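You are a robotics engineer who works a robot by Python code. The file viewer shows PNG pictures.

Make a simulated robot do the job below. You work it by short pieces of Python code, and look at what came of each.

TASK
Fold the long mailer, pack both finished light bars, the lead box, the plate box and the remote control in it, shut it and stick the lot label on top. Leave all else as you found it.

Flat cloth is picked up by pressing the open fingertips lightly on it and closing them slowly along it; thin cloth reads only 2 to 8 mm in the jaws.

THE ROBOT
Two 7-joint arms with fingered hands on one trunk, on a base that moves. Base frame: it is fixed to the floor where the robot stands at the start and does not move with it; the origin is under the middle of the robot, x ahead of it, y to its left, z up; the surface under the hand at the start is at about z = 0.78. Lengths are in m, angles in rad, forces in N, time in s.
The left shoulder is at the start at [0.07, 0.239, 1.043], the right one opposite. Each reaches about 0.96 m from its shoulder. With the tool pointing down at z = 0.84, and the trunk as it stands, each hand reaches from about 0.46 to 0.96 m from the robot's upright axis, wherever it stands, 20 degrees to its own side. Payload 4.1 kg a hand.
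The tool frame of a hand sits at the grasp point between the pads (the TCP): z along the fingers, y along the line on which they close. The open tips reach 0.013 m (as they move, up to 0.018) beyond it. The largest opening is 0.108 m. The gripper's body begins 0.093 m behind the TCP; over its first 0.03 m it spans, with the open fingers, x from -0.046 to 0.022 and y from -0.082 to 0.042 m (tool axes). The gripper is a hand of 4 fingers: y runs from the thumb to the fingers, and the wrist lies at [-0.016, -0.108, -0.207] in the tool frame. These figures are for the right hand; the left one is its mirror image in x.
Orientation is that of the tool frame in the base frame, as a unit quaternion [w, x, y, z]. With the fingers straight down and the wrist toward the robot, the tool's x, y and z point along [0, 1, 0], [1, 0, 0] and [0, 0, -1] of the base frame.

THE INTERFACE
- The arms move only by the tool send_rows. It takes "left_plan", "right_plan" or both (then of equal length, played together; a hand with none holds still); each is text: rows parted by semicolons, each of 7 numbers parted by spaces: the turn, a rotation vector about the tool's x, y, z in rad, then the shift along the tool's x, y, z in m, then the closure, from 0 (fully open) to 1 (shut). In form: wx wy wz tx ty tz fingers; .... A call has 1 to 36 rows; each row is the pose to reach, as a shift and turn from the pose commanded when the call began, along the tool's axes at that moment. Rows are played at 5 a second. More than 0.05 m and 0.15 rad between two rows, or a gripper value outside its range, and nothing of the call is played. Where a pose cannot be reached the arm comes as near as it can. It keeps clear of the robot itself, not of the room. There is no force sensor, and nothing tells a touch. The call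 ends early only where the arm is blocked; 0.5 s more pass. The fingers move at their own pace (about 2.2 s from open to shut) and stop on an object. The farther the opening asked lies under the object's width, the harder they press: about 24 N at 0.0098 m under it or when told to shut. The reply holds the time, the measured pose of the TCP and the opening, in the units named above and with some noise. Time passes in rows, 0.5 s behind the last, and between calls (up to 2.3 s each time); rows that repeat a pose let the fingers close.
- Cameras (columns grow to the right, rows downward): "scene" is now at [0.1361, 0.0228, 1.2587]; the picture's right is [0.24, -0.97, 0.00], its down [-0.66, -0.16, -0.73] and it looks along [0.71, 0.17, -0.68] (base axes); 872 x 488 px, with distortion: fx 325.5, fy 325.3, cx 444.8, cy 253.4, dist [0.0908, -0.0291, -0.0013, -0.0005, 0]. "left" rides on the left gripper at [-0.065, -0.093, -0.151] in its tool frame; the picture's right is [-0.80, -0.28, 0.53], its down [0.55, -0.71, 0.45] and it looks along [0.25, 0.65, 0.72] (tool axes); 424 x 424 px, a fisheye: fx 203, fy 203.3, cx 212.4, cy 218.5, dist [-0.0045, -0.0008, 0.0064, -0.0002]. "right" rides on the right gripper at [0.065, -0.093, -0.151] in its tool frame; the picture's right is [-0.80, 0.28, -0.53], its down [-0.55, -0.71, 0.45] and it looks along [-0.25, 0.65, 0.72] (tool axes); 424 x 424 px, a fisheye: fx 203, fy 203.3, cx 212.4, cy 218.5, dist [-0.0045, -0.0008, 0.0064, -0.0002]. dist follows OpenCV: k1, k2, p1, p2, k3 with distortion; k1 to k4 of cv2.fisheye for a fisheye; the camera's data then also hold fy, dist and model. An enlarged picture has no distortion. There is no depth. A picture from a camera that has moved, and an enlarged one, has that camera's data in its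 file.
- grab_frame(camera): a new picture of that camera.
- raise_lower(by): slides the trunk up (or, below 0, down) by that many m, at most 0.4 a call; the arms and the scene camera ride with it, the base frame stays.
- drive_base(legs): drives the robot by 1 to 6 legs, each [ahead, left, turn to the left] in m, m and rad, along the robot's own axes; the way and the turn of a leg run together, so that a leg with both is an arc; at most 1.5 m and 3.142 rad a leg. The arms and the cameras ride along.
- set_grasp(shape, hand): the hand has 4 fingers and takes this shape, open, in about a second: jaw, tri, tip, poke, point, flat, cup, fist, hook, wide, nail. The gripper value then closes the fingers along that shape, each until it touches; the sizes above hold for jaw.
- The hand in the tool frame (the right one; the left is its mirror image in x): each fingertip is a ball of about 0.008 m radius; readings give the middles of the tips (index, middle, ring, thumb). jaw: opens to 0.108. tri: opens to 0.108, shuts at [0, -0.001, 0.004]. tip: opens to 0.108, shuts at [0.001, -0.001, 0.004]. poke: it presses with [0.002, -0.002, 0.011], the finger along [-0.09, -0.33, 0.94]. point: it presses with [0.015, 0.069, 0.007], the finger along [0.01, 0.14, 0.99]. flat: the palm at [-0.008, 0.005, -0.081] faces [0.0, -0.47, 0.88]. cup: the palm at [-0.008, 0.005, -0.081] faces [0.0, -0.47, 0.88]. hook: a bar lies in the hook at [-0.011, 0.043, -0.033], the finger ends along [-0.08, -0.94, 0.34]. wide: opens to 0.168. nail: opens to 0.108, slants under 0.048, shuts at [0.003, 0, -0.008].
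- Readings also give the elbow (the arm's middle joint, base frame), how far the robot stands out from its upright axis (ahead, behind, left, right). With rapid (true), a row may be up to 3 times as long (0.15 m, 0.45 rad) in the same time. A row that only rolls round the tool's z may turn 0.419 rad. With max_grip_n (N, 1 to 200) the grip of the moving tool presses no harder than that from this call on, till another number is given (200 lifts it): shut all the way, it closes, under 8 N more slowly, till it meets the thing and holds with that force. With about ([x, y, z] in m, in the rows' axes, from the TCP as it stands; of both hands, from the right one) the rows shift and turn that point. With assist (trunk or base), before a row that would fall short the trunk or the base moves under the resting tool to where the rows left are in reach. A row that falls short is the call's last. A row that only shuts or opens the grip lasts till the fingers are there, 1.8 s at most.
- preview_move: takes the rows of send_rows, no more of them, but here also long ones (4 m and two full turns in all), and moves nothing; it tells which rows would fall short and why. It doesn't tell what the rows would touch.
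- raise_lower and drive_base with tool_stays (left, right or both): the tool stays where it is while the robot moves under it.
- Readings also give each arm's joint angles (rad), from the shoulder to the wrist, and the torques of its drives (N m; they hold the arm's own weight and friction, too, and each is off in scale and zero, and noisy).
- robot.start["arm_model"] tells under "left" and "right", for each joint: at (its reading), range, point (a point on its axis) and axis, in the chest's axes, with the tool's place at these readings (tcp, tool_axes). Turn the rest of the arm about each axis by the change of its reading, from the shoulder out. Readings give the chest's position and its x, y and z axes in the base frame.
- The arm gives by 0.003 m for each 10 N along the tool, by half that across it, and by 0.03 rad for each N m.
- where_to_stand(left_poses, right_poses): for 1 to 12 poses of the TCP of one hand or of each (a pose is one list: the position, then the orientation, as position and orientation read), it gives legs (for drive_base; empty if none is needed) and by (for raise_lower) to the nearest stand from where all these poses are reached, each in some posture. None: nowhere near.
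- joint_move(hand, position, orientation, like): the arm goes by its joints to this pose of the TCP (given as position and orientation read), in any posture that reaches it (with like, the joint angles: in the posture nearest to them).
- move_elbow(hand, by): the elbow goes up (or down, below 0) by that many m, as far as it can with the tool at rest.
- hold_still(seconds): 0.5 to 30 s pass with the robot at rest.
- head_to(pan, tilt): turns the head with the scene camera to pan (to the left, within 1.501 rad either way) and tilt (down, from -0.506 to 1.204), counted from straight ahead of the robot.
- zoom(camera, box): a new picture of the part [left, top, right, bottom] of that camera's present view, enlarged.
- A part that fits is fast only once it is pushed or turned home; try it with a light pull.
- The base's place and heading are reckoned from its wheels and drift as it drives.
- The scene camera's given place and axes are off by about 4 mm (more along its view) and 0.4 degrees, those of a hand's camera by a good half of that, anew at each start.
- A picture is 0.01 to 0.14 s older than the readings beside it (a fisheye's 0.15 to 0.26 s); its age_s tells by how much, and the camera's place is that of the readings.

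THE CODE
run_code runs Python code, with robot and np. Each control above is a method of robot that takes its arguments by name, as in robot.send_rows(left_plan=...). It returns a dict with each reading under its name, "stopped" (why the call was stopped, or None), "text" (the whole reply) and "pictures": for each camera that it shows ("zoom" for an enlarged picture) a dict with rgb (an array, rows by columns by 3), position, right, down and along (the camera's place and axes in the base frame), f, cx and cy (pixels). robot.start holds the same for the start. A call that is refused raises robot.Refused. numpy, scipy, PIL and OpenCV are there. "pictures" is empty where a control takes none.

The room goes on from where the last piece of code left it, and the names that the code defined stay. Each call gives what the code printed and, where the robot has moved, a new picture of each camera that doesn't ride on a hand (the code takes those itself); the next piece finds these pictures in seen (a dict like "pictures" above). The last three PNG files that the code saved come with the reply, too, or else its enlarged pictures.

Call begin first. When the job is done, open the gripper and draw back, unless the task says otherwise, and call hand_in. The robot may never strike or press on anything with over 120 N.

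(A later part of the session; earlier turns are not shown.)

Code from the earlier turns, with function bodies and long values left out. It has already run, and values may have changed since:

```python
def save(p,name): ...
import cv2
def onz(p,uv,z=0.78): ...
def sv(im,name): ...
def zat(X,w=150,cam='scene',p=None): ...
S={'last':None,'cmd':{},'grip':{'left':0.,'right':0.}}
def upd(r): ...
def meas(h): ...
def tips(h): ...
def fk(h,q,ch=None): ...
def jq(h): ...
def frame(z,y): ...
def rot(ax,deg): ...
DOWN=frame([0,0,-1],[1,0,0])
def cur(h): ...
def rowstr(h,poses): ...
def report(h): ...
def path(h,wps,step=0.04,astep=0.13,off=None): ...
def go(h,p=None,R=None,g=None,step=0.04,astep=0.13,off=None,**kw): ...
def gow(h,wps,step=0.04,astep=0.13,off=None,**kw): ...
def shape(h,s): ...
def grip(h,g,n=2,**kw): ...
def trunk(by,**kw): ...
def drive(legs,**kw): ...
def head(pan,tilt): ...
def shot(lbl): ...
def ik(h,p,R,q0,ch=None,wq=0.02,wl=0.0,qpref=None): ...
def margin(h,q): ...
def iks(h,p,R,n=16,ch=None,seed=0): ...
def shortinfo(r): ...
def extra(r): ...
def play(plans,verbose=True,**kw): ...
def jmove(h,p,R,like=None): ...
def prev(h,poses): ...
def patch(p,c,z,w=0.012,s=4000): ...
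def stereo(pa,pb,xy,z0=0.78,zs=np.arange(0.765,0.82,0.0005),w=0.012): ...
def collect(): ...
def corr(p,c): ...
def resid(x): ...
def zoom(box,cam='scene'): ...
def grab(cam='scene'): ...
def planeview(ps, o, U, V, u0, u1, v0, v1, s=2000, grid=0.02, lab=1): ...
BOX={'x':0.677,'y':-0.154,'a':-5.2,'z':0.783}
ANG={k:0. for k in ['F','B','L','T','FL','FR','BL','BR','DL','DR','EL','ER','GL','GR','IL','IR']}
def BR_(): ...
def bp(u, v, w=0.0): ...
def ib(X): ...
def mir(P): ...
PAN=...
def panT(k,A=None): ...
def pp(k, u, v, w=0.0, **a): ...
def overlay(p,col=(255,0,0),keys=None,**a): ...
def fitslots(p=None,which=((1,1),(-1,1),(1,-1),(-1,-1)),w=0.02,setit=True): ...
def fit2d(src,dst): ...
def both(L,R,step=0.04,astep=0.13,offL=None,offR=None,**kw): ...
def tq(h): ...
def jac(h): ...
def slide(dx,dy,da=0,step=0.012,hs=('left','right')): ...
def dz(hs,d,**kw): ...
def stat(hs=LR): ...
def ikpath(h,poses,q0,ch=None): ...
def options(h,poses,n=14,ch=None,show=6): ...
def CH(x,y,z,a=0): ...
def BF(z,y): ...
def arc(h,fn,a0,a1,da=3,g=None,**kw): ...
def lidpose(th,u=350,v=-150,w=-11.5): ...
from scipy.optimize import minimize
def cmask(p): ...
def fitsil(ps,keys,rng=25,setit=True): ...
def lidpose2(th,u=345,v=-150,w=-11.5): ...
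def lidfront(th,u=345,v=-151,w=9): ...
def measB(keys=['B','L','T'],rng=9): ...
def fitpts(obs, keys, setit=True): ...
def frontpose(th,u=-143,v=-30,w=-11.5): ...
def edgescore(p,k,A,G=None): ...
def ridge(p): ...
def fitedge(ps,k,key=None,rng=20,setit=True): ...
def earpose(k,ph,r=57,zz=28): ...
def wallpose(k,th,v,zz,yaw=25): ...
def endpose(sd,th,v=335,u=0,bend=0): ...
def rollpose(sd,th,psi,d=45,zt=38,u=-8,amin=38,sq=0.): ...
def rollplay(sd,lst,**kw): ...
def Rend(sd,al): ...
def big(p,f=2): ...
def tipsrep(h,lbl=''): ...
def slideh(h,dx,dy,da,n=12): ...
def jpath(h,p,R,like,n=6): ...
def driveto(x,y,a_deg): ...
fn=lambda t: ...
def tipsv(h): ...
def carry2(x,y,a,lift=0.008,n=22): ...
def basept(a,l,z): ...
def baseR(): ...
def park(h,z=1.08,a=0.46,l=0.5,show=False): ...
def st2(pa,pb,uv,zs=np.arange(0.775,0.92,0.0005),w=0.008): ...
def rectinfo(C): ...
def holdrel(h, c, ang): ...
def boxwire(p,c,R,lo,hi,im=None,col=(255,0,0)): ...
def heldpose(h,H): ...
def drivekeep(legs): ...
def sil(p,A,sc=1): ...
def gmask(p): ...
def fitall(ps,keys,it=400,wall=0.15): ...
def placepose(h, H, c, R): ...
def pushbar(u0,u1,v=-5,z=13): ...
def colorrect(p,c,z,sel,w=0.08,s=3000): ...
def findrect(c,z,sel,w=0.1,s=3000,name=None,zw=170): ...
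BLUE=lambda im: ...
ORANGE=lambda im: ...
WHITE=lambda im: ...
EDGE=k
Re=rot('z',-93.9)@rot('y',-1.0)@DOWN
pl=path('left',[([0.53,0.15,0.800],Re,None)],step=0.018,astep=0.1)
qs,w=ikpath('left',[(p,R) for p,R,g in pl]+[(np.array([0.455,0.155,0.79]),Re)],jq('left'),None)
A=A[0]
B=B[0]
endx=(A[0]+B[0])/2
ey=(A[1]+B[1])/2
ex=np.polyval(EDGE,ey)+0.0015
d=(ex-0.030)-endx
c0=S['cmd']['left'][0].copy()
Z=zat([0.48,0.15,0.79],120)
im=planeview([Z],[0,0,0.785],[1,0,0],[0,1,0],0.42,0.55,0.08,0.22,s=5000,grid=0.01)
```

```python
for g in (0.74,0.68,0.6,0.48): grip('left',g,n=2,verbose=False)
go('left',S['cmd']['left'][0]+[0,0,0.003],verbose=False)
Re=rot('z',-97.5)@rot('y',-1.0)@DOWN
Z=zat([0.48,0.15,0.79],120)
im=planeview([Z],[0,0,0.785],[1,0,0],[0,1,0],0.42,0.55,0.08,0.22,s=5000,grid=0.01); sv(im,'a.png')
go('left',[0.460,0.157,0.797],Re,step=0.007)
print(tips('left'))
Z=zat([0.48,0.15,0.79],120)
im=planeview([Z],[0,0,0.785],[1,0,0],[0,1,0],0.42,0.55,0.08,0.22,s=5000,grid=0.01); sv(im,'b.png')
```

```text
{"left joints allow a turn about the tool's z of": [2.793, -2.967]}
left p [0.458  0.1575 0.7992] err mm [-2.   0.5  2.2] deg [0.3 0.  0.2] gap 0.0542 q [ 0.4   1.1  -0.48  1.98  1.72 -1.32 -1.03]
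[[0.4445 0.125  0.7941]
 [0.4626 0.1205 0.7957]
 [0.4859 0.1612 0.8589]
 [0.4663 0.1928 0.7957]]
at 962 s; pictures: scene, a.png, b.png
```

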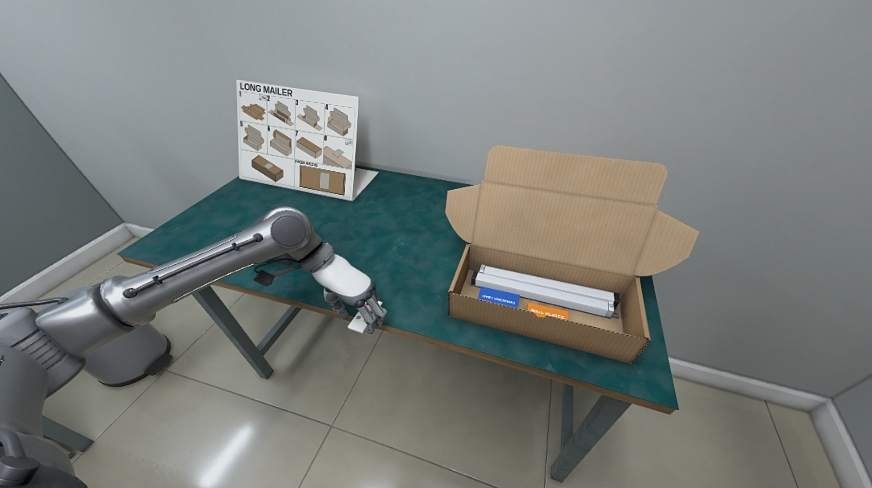

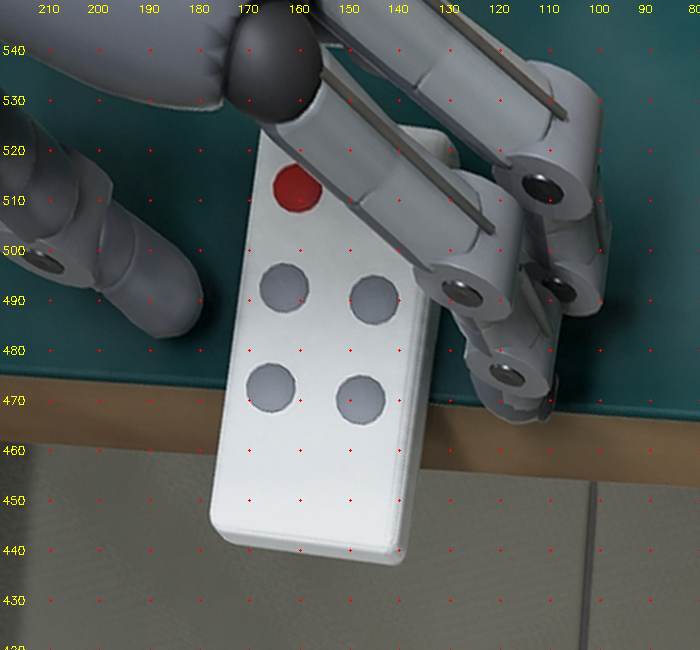

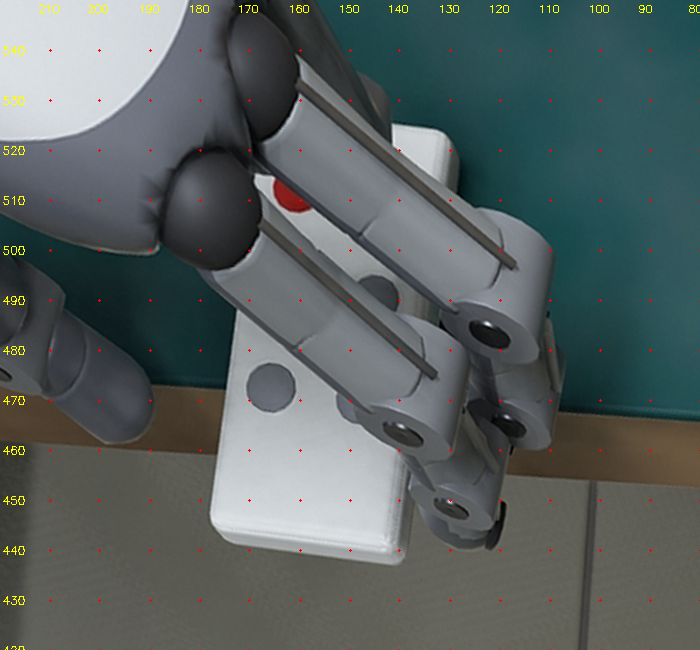

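```python
go('left',[0.4612,0.156,0.787],Re,step=0.003)
print(tips('left'))
dzz=0.7838-tips('left')[[0,1,3],2].mean(); print(dzz)
if abs(dzz)>0.0008: go('left',S['cmd']['left'][0]+[0,0,dzz],step=0.003); print(tips('left'))
for g in (0.55,0.6): grip('left',g,n=1,verbose=False)
grip('left',0.8,n=6,max_grip_n=6)
print(tips('left'))
Z=zat([0.48,0.15,0.79],120); save(Z,'a.png')
```

```text
{"left joints allow a turn about the tool's z of": [2.793, -3.142]}
left p [0.4589 0.1576 0.788 ] err mm [-2.3  1.6  1. ] deg [0.3 0.  0.2] gap 0.0542 q [ 0.39  1.08 -0.5   1.97  1.7  -1.31 -1.05]
[[0.4454 0.1251 0.7829]
 [0.4635 0.1206 0.7845]
 [0.4868 0.1613 0.8477]
 [0.4672 0.1929 0.7845]]
-0.00016884283519824628
{"left joints allow a turn about the tool's z of": [2.793, -3.142]}
left p [0.4588 0.1575 0.7882] err mm [-2.4  1.5  1.2] deg [0.3 0.  0.2] gap 0.0341 q [ 0.39  1.08 -0.5   1.97  1.7  -1.31 -1.05]
[[0.4467 0.1351 0.7847]
 [0.4651 0.1324 0.7843]
 [0.4866 0.1607 0.8573]
 [0.4646 0.1835 0.7853]]
at 966 s; pictures: scene, a.png
```

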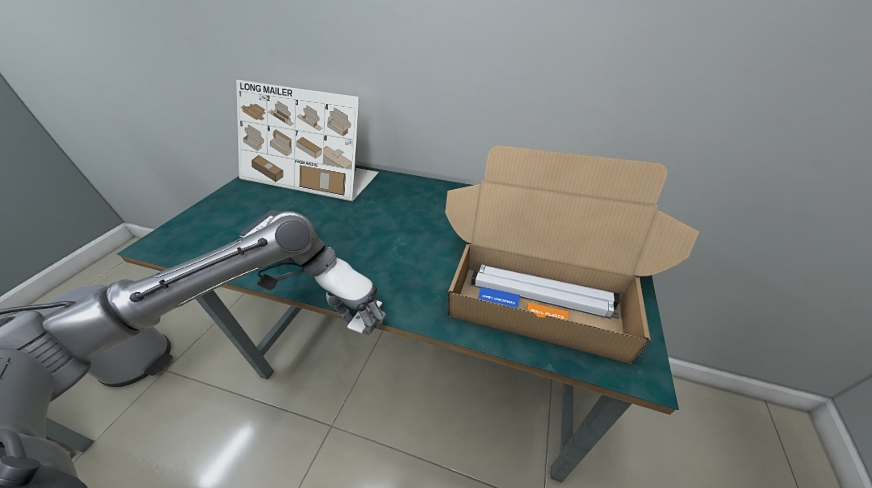

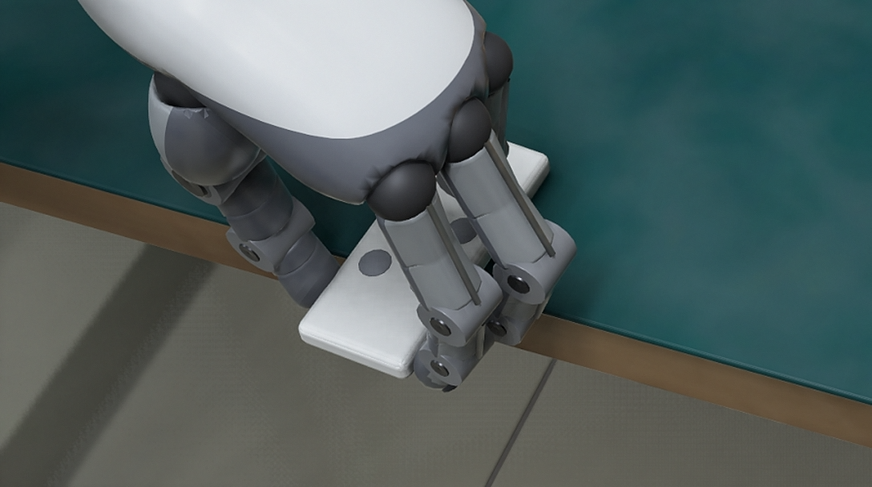

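```python
grip('left',0.8,n=3,max_grip_n=10)
c0=S['cmd']['left'][0].copy()
go('left',c0+[0.001,0,0.011],step=0.004)
go('left',c0+[0.07,0,0.018],step=0.012)
Z=zat([0.55,0.15,0.80],100); save(Z,'a.png')
r=upd(robot.hold_still(seconds=6)); print(r['left_finger_gap'])
Z=zat([0.55,0.15,0.80],100); save(Z,'b.png')
q=grab('left'); sv(cv2.resize(q['rgb'],(848,848)),'c.png')
```

```text
{"left joints allow a turn about the tool's z of": [2.793, -3.142]}
left p [0.4588 0.1575 0.7882] err mm [-2.4  1.5  1.2] deg [0.3 0.  0.2] gap 0.0335 q [ 0.39  1.08 -0.5   1.97  1.7  -1.31 -1.05]
{"left joints allow a turn about the tool's z of": [2.793, -2.967]}
left p [0.4598 0.1575 0.7987] err mm [-2.4  1.5  0.7] deg [0.3 0.  0.2] gap 0.0329 q [ 0.4   1.09 -0.48  1.98  1.72 -1.32 -1.03]
{"left joints allow a turn about the tool's z of": [2.443, -2.618]}
left p [0.5298 0.1567 0.8064] err mm [-1.4  0.7  1.4] deg [0.3 0.1 0.2] gap 0.0329 q [ 0.58  0.99 -0.53  1.74  1.73 -1.41 -1.1 ]
0.0335
at 976 s; pictures: scene, a.png, b.png, c.png
```

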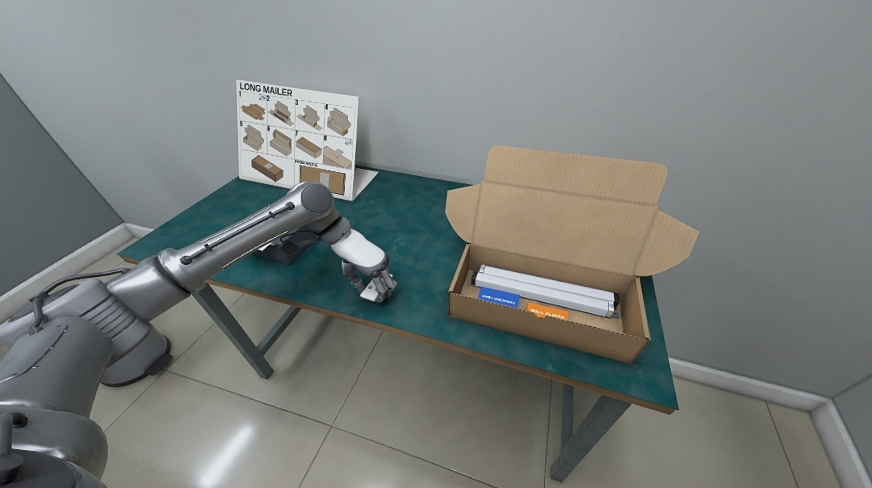

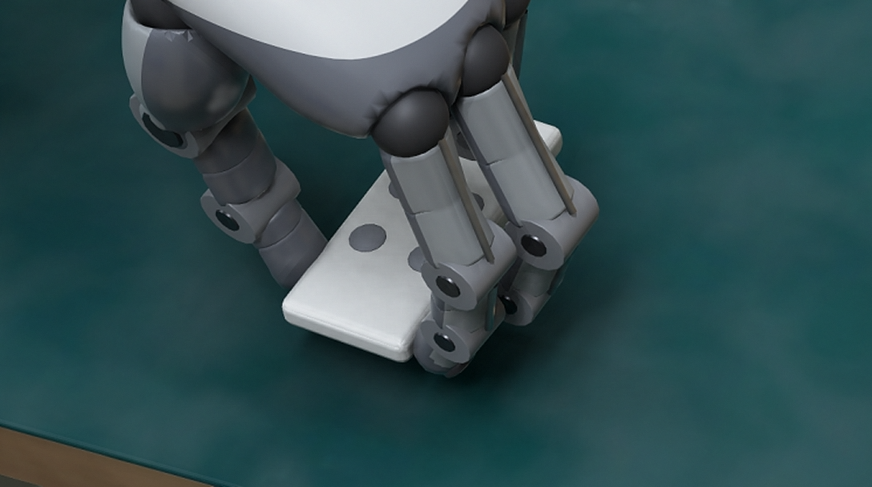

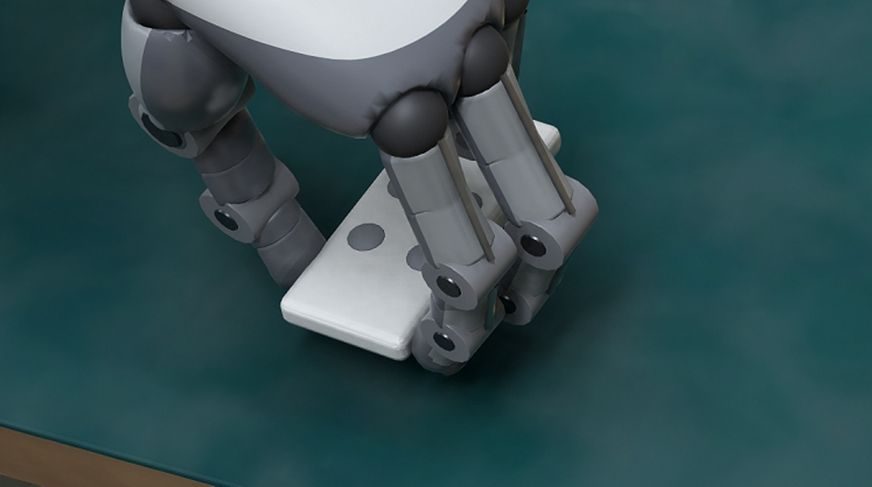

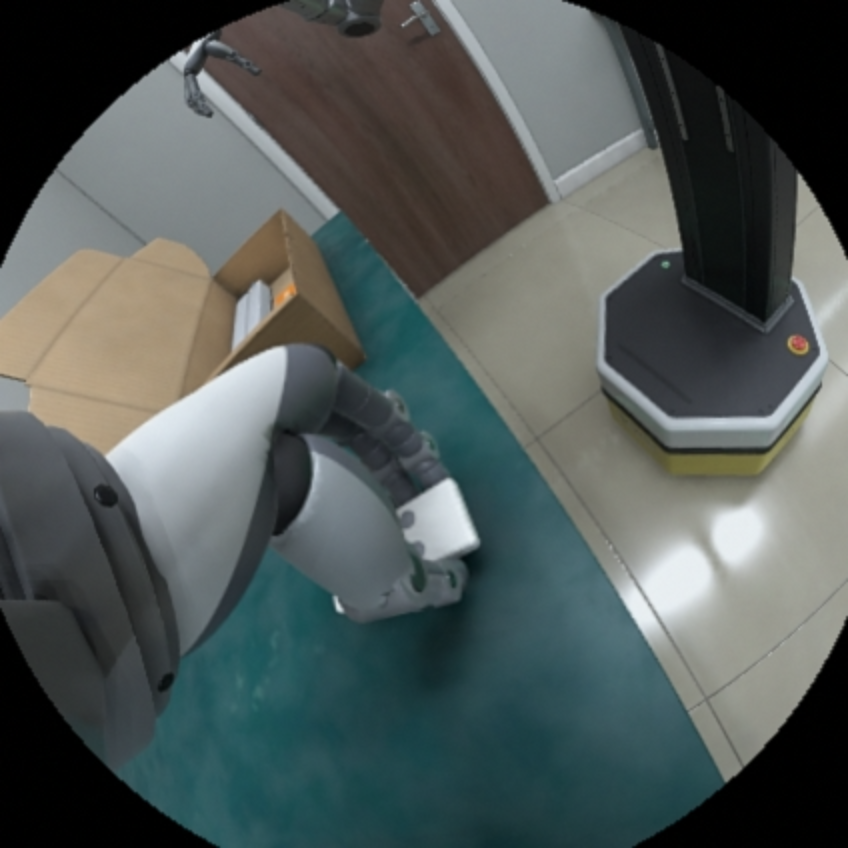

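```python
Rb=rot('z',-3.6)@rot('y',-1.0)@DOWN
go('left',[0.585,0.12,0.815],Rb,step=0.02,astep=0.11)
print(S['last']['left_finger_gap'])
go('left',[0.585,0.10,0.915],step=0.025)
assert S['last']['left_finger_gap']>0.03
driveto(-0.04,-0.42,0)
head(0.2,0.75)
Z=zat(bp(0,0,90),460); save(Z,'a.png'); print(S['last']['left_finger_gap'],meas('left')[0])
```

```text
{"left joints allow a turn about the tool's z of": [4.014, -1.745]}
left p [0.5824 0.1209 0.8133] err mm [-2.6  0.9 -1.7] deg [ 0.3  0.1 -0. ] gap 0.0335 q [ 0.39  0.74 -0.53  2.05  0.41 -1.4   0.77]
0.0335
{"left joints allow a turn about the tool's z of": [4.014, -1.745]}
left p [0.5838 0.0988 0.914 ] err mm [-1.2 -1.2 -1. ] deg [ 0.4  0.  -0.2] gap 0.0331 q [ 0.56  0.75 -0.48  2.17  0.55 -1.65  0.82]
[-0.0381, -0.4196, 0.002]
0.0331 [ 0.5813 -0.1756  0.9139]
at 985 s; pictures: scene, a.png
```

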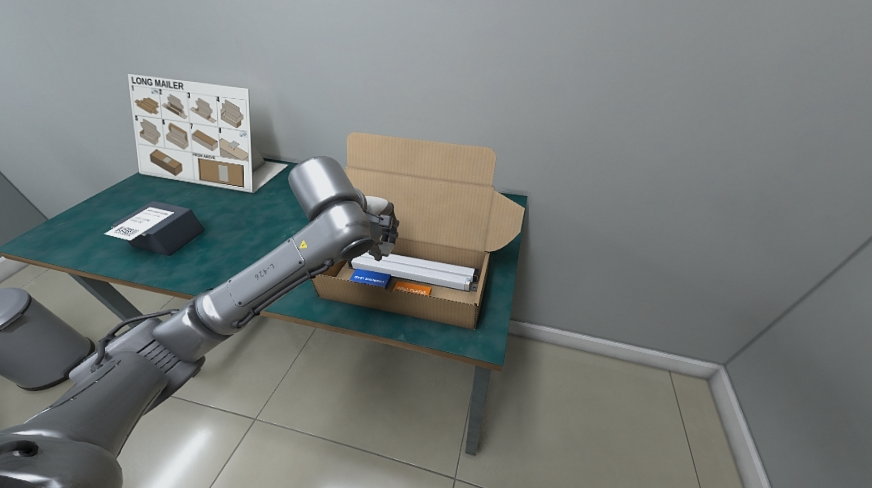

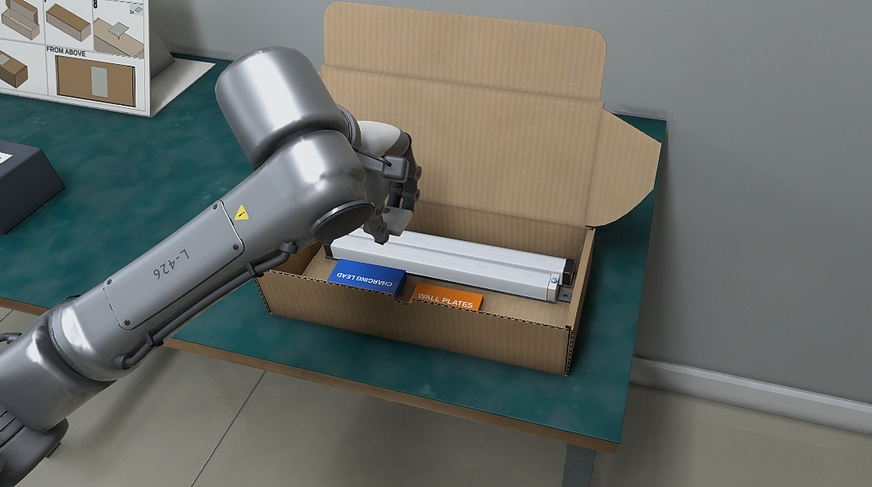

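```python
fitall(Z,['x','y','a'],wall=0.5)
sv(overlay(Z),'a.png')
Z=zat(bp(0,-100,50),150); sv(overlay(Z),'b.png')
im=planeview([Z],bp(0,0,0),BR_()[:,0],BR_()[:,1],-0.09,0.09,-0.19,0.03,s=4000,grid=0.01); sv(im,'c.png')
```

```text
{'x': 0.5951, 'y': -0.2053, 'a': -4.4}
at 985 s; pictures: a.png, b.png, c.png
```

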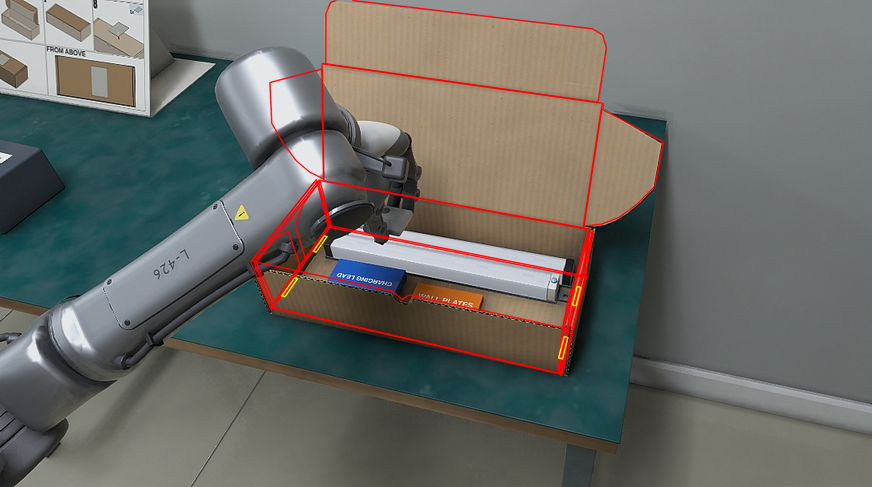

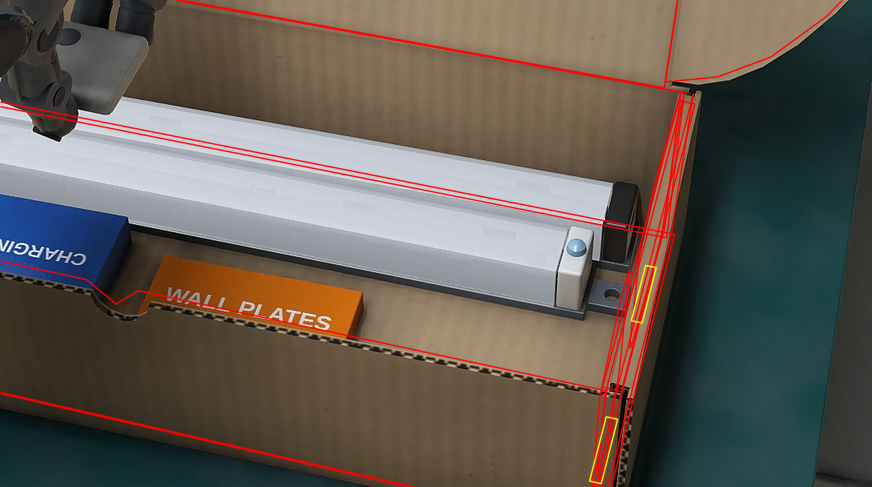

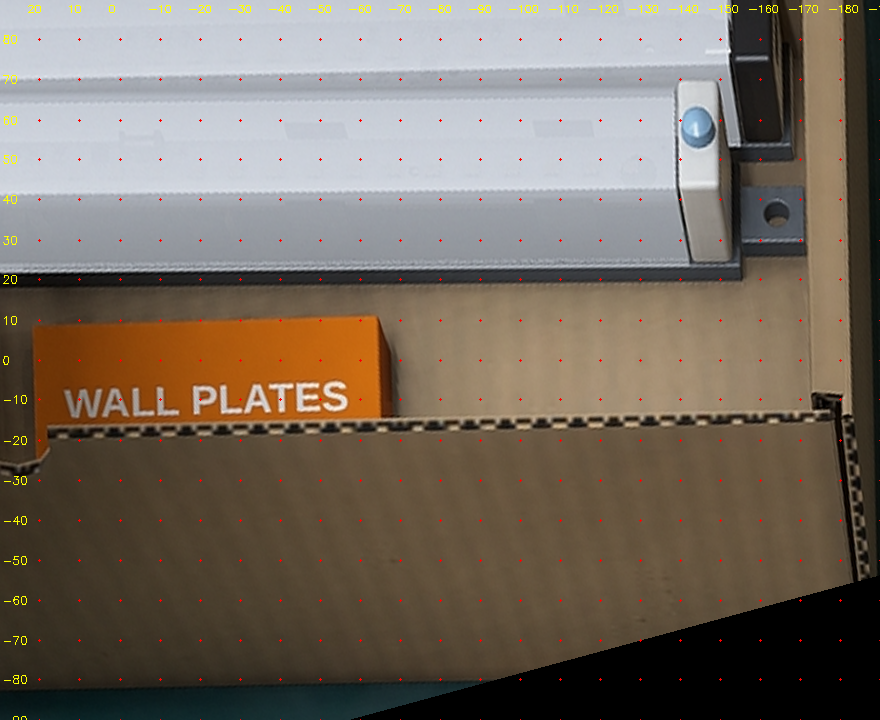

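```python
def fitm(ps,keys,masks=None,it=400,wall=0.5):
    if isinstance(ps,dict): ps=[ps]
    Ws=[]
    for i,p in enumerate(ps):
        c=cmask(p).astype(np.float32); g=gmask(p).astype(np.float32); W=g+wall*(1-c-g).clip(0,1)-c
        if masks and masks[i] is not None:
            for poly in masks[i]: cv2.fillPoly(W,[np.array(poly,np.int32)],0.0)
        Ws.append(W)
    B0_=dict(BOX); A0=dict(ANG)
    def put(x):
        for k,v in zip(keys,x):
            if k in('x','y'): BOX[k]=float(B0_[k]+v/1000)
            elif k=='a': BOX[k]=float(B0_[k]+v/3)
            else: ANG[k]=float(A0[k]+v/2)
    def cost(x): put(x); return sum(float((sil(p,ANG)*W).sum()) for p,W in zip(ps,Ws))
    x=np.zeros(len(keys))
    for st in (8,3):
        s=minimize(cost,x,method='Nelder-Mead',options=dict(initial_simplex=x+np.vstack([np.zeros(len(keys)),st*np.eye(len(keys))]),xatol=0.1,fatol=3,maxfev=it)); x=s.x
    put(x); print({k:round(float(BOX[k] if k in BOX else ANG[k]),4 if k in 'xy' else 1) for k in keys})
Z0=zat(bp(0,0,90),460)
fitm(Z0,['x','y','a','L'],masks=[[[(0,0),(200,0),(210,40),(325,40),(360,110),(430,120),(420,250),(290,262),(0,487)],[(150,330),(640,435),(640,487),(150,487)]]])
sv(overlay(Z0),'a.png'); sv(overlay(Z),'b.png')
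```

```text
{'x': 0.5952, 'y': -0.2063, 'a': -4.1, 'L': -18.4}
at 985 s; pictures: a.png, b.png
```

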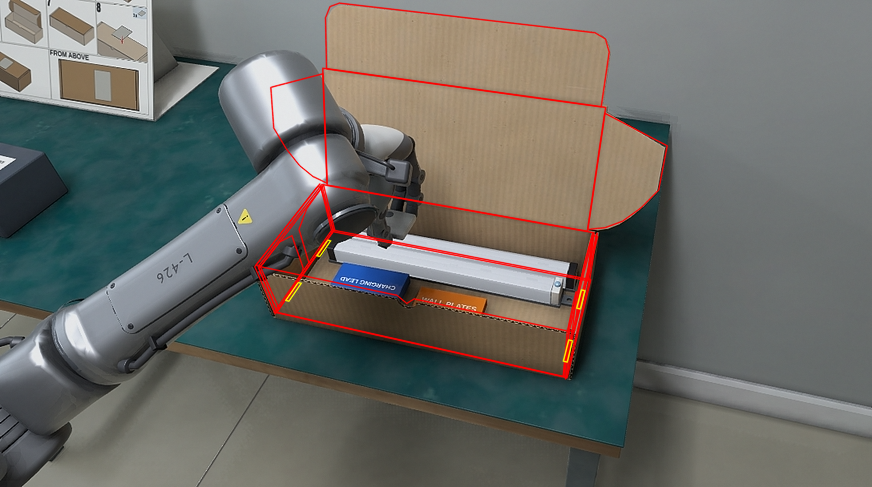

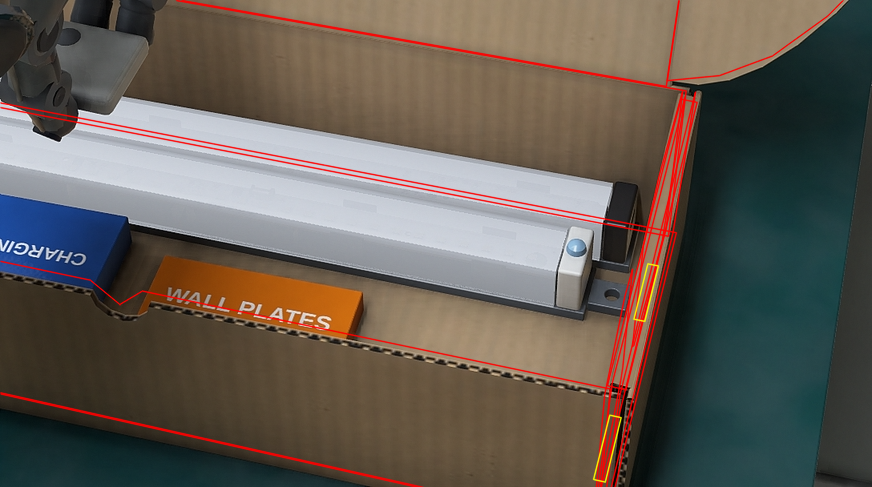

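```python
print(ib(pp('F',-159.5,0,0)),ib(pp('F',-159.5,0,-3)),ib(pp('EL',0,180+83,0)) if 0 else '')
for uv in [(20,277),(200,305),(400,345),(600,384),(20,286),(400,354),(700,93),(634,396),(674,95),(607,384),(118,315)]:
    print(uv,np.round(ib(onz(Z,uv,0.783+0.083)[0]),1))
print({k:v[:3] for k,v in PAN.items()})
```

```text
[-75.7244   0.      81.5099] [-78.7242   0.      81.4837] 
(20, 277) [-82.2  34.   83. ]
(200, 305) [-77.9 -33.   83. ]
(400, 345) [ -77.1 -106.3   83. ]
(600, 384) [ -75.9 -176.6   83. ]
(20, 286) [-86.1  32.2  83. ]
(400, 354) [ -80.9 -107.3   83. ]
(700, 93) [  75.6 -185.9   83. ]
(634, 396) [ -77.9 -188.7   83. ]
(674, 95) [  71.8 -176.2   83. ]
(607, 384) [ -75.3 -178.9   83. ]
(118, 315) [-89.7  -6.7  83. ]
{'floor': (None, None, None), 'F': ('floor', (-76.5, 0), (0, 1)), 'B': ('floor', (76.5, 0), (0, -1)), 'L': ('B', (159.5, 0), (0, -1)), 'T': ('L', (309.5, 0), (0, -1)), 'FL': ('F', (0, 180), (1, 0)), 'FR': ('F', (0, -180), (-1, 0)), 'BL': ('B', (0, 180), (1, 0)), 'BR': ('B', (0, -180), (-1, 0)), 'DL': ('L', (0, 172), (1, 0)), 'DR': ('L', (0, -172), (-1, 0)), 'EL': ('floor', (0, 183), (1, 0)), 'GL': ('EL', (0, 266), (1, 0)), 'IL': ('GL', (0, 272.5), (1, 0)), 'ER': ('floor', (0, -183), (-1, 0)), 'GR': ('ER', (0, -266), (-1, 0)), 'IR': ('GR', (0, -272.5), (-1, 0))}
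at 985 s; pictures: none, as the robot has not moved
```

```python
X=bp(-74.9,-178.0,0); BOX['a']=-3.2; d=X-bp(-75.7,-175,0); BOX['x']+=d[0]; BOX['y']+=d[1]; print(BOX)
sv(overlay(Z),'b.png')
def Rpl(t=4): return BF([-np.sin(np.radians(t)),0,-np.cos(np.radians(t))],[0,-1,0.017])
wps=[(bp(-45,-60,135),Rpl(0),None),(bp(-49,-111,110),Rpl(),None)]
pl=path('left',wps,step=0.02,astep=0.11)
allp=[(p,R) for p,R,g in pl]+[(bp(-49,-111,13),Rpl())]
qs,w=ikpath('left',allp,jq('left'),None); print(np.round(qs[-1],2),w,min(margin('left',q).min() for q in qs))
print(prev('left',pl+[(bp(-49,-111,13),Rpl(),0.8)]))
print(np.round(fk('left',qs[-1])[2],3))
```

```text
{'x': np.float64(0.5931124929693085), 'y': np.float64(-0.20796035120148257), 'a': -3.2, 'z': 0.783}
[ 0.69  0.62 -0.64  1.77  1.42 -1.42 -0.68] (np.float64(9.054308156021549e-07), np.float64(5.374893332670438e-06)) 0.3459641778588325
every row is in reach
left fingertips at the last pose, as now bent (base frame): [[0.529, -0.338, 0.793], [0.547, -0.339, 0.792], [0.572, -0.314, 0.866], [0.543, -0.29, 0.793]]
[[ 0.033 -0.257  1.168]
 [ 0.047 -0.185  1.173]
 [ 0.117 -0.125  1.104]
 [ 0.303 -0.006  0.949]
 [ 0.389 -0.073  0.963]
 [ 0.575 -0.21   1.001]
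 [ 0.57  -0.243  0.958]]
at 985 s; pictures: scene, b.png
```

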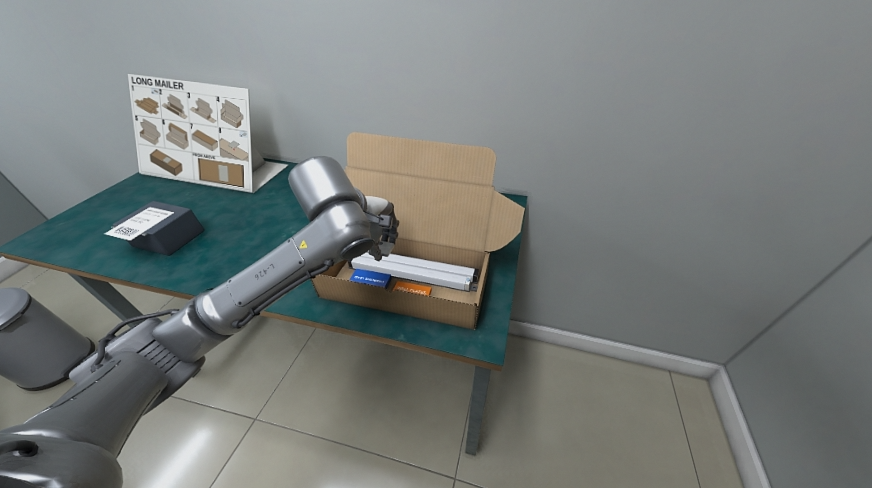

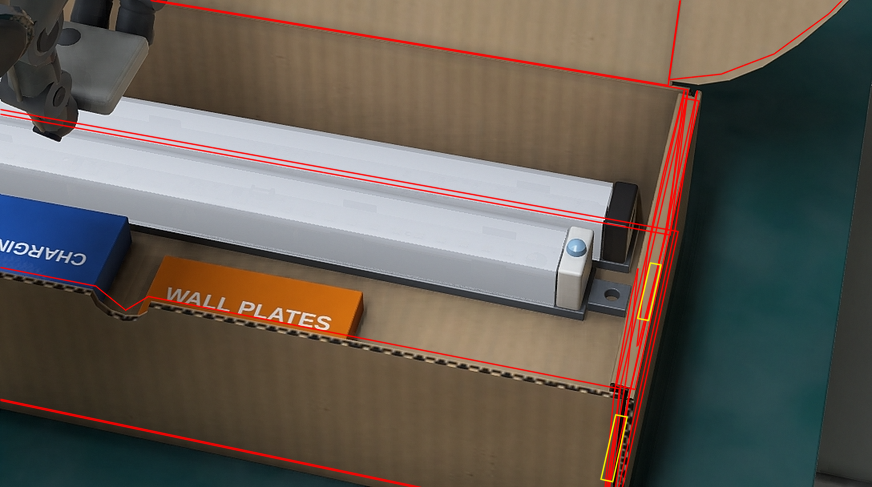

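```python
play({'left':pl})
print(ib(meas('left')[0]))
Z=zat(bp(-30,-100,90),170); save(Z,'a.png')
e=ib(meas('left')[0])-ib(S['cmd']['left'][0])
go('left',bp(-49-e[0]*.7,-111-e[1]*.7,55),step=0.01)
print(ib(meas('left')[0]),[np.round(ib(t),0) for t in tips('left')])
Z=zat(bp(-30,-100,90),170); save(Z,'b.png')
q=grab('left'); sv(cv2.resize(q['rgb'],(848,848)),'c.png')
```

```text
{"left joints allow a turn about the tool's z of": [2.793, -2.967]}
left p [ 0.5394 -0.3182  0.8933] err mm [ 1.4 -2.1  0.3] deg [-0.1  0.  -0.1] gap 0.0332 q [ 0.81  0.7  -0.59  1.89  1.55 -1.48 -0.52]
[ -47.475  -113.0661  110.3   ]
{"left joints allow a turn about the tool's z of": [2.793, -1.92]}
left p [ 0.5387 -0.3158  0.8372] err mm [ 1.7 -1.3 -0.8] deg [-0.3 -0.1 -0. ] gap 0.0323 q [ 0.74  0.68 -0.64  1.84  1.48 -1.43 -0.6 ]
[ -48.3079 -110.7089   54.2   ] [array([ -57., -133.,   50.]), array([ -40., -133.,   50.]), array([ -17., -107.,  123.]), array([-46., -84.,  51.])]
at 991 s; pictures: scene, a.png, b.png, c.png
```

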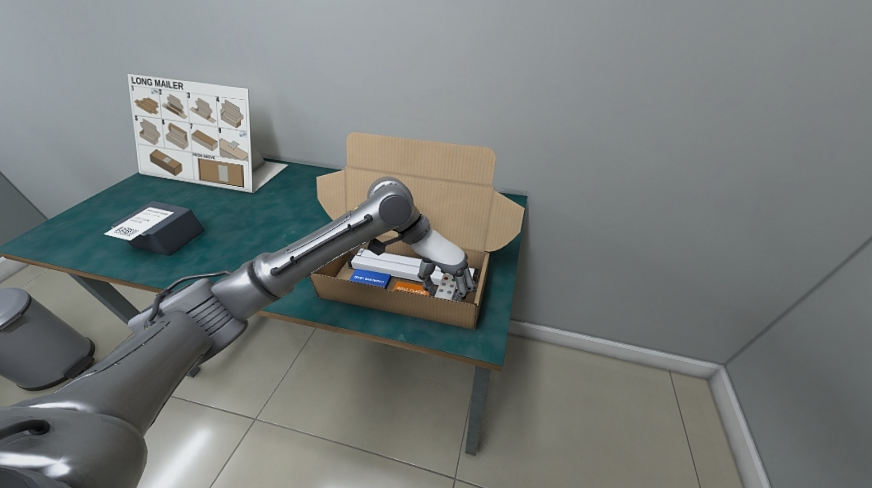

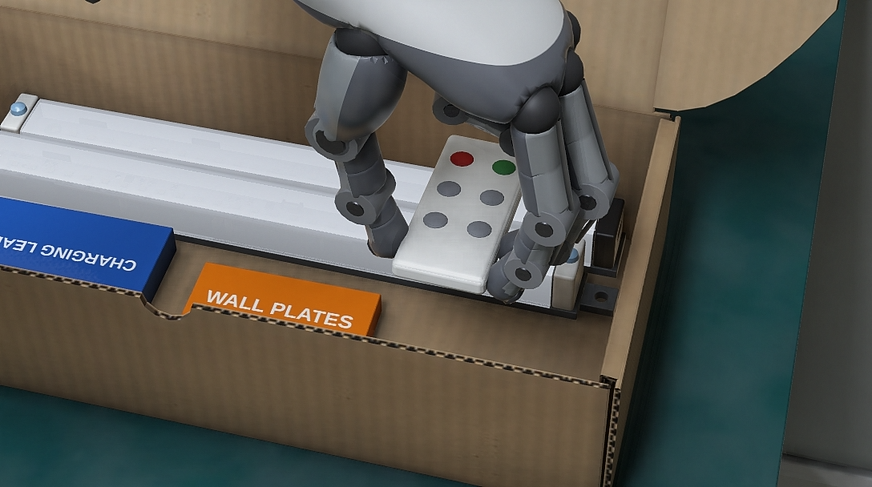

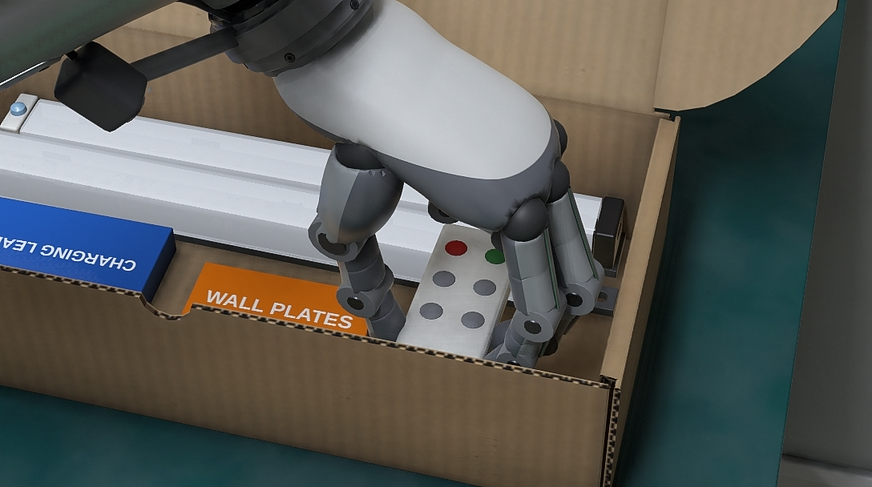

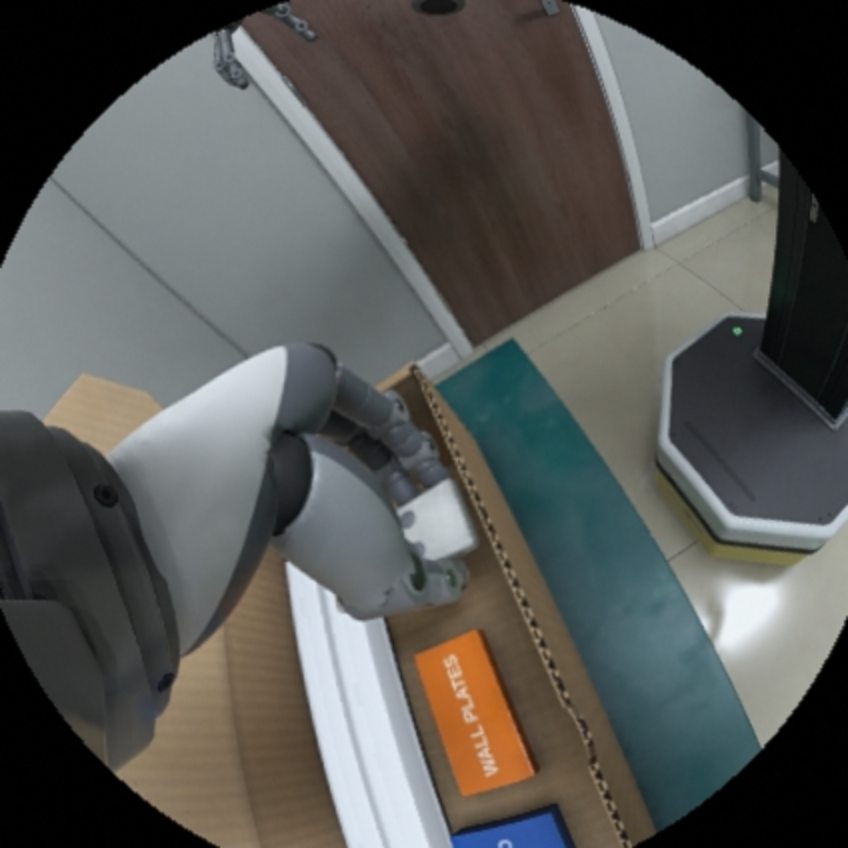

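```python
for w_ in (50,54): print(np.round(ib(onz(Z,(447,224),0.783+w_/1000)[0]),1))
print(np.round(ib(onz(Z,(300,271),0.783)[0]),1))
c=ib(S['cmd']['left'][0])
go('left',bp(c[0]-2.5,c[1]+0.5,25),step=0.008)
print(ib(meas('left')[0]),tq('left'))
Z=zat(bp(-30,-100,70),130); save(Z,'a.png')
go('left',bp(c[0]-2.5,c[1]+0.5,13.5),step=0.004)
print(ib(meas('left')[0]),tq('left'),[np.round(ib(t),0) for t in tips('left')])
Z=zat(bp(-30,-100,70),130); save(Z,'b.png')
q=grab('left'); sv(cv2.resize(q['rgb'],(848,848)),'c.png')
```

```text
[ 17.1 -92.9  50. ]
[ 13.4 -93.8  54. ]
[ 16.  -21.1   0. ]
{"left joints allow a turn about the tool's z of": [2.793, -2.094]}
left p [ 0.5371 -0.3142  0.8093] err mm [ 2.6 -0.3  1.3] deg [-0.2 -0.1 -0. ] gap 0.0323 q [ 0.71  0.66 -0.66  1.82  1.45 -1.4  -0.64]
[ -49.9947 -109.2007   26.3   ] [19.19  5.94  9.28  3.42 -0.14  0.59  0.03]
{"left joints allow a turn about the tool's z of": [2.793, -2.094]}
left p [ 0.5355 -0.3136  0.7988] err mm [1.  0.3 2.3] deg [-0.2 -0.1 -0. ] gap 0.0323 q [ 0.7   0.66 -0.67  1.8   1.44 -1.38 -0.66]
[ -51.6257 -108.6909   15.8   ] [20.76  6.41 10.05  3.18 -0.08  0.6   0.08] [array([ -60., -131.,   12.]), array([ -43., -131.,   11.]), array([ -20., -105.,   85.]), array([-49., -82.,  13.])]
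at 994 s; pictures: scene, a.png, b.png, c.png
```

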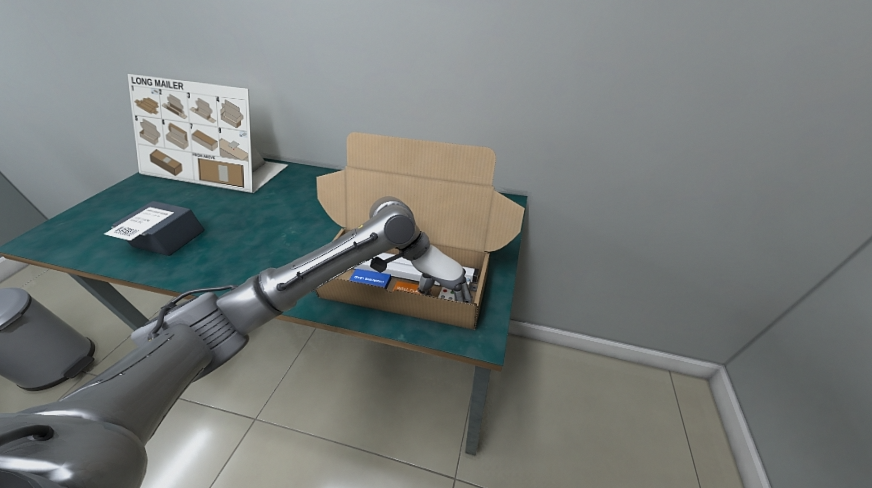

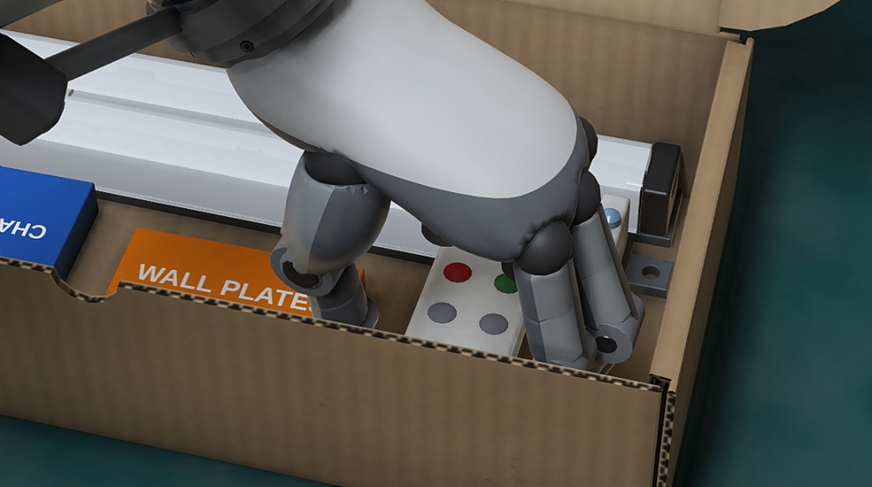

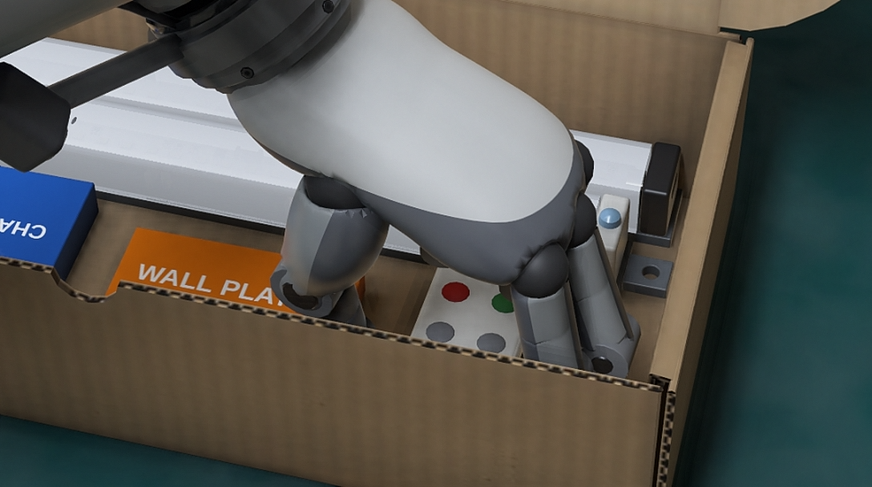

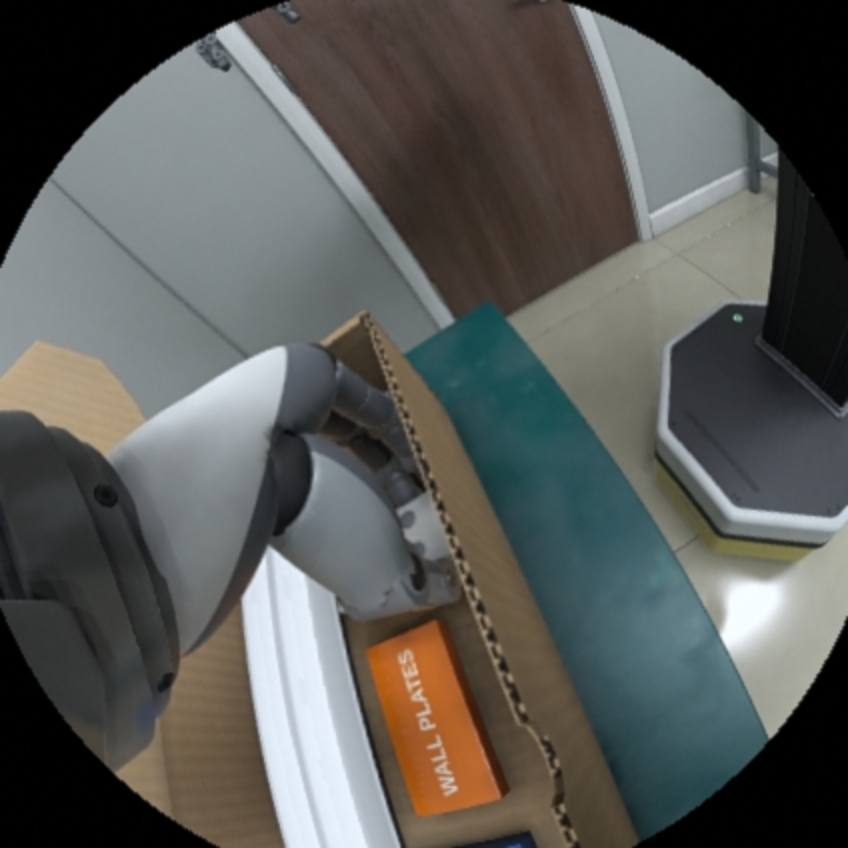

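```python
c=ib(S['cmd']['left'][0])
go('left',bp(c[0]+1,c[1],11.5),step=0.004)
print(ib(meas('left')[0]))
for g in (0.72,0.68,0.64,0.60): grip('left',g,n=2,verbose=False)
print(S['last']['left_finger_gap'])
go('left',bp(c[0]+2,c[1]+1,35),step=0.006,verbose=False)
Z=zat(bp(-30,-100,70),130); save(Z,'a.png')
go('left',bp(c[0]+5,c[1]+3,130),step=0.015,verbose=False)
go('left',bp(-70,120,220),BF([0,0,-1],[0.7,-0.7,0]),step=0.03)
Z=zat(bp(0,0,60),300); save(Z,'b.png')
```

```text
{"left joints allow a turn about the tool's z of": [2.793, -2.443]}
left p [ 0.5389 -0.3137  0.7967] err mm [3.4 0.3 2.2] deg [-0.3 -0.1 -0. ] gap 0.0323 q [ 0.7   0.65 -0.67  1.79  1.44 -1.38 -0.67]
[ -48.2254 -108.601    13.7   ]
0.0428
{"left joints allow a turn about the tool's z of": [3.142, -2.618]}
left p [ 0.5327 -0.0847  1.0039] err mm [ 2.8 -0.5  0.9] deg [0.2 0.2 0. ] gap 0.0421 q [ 0.52  1.18 -0.15  2.12  1.5  -1.39 -0.03]
at 1004 s; pictures: scene, a.png, b.png
```

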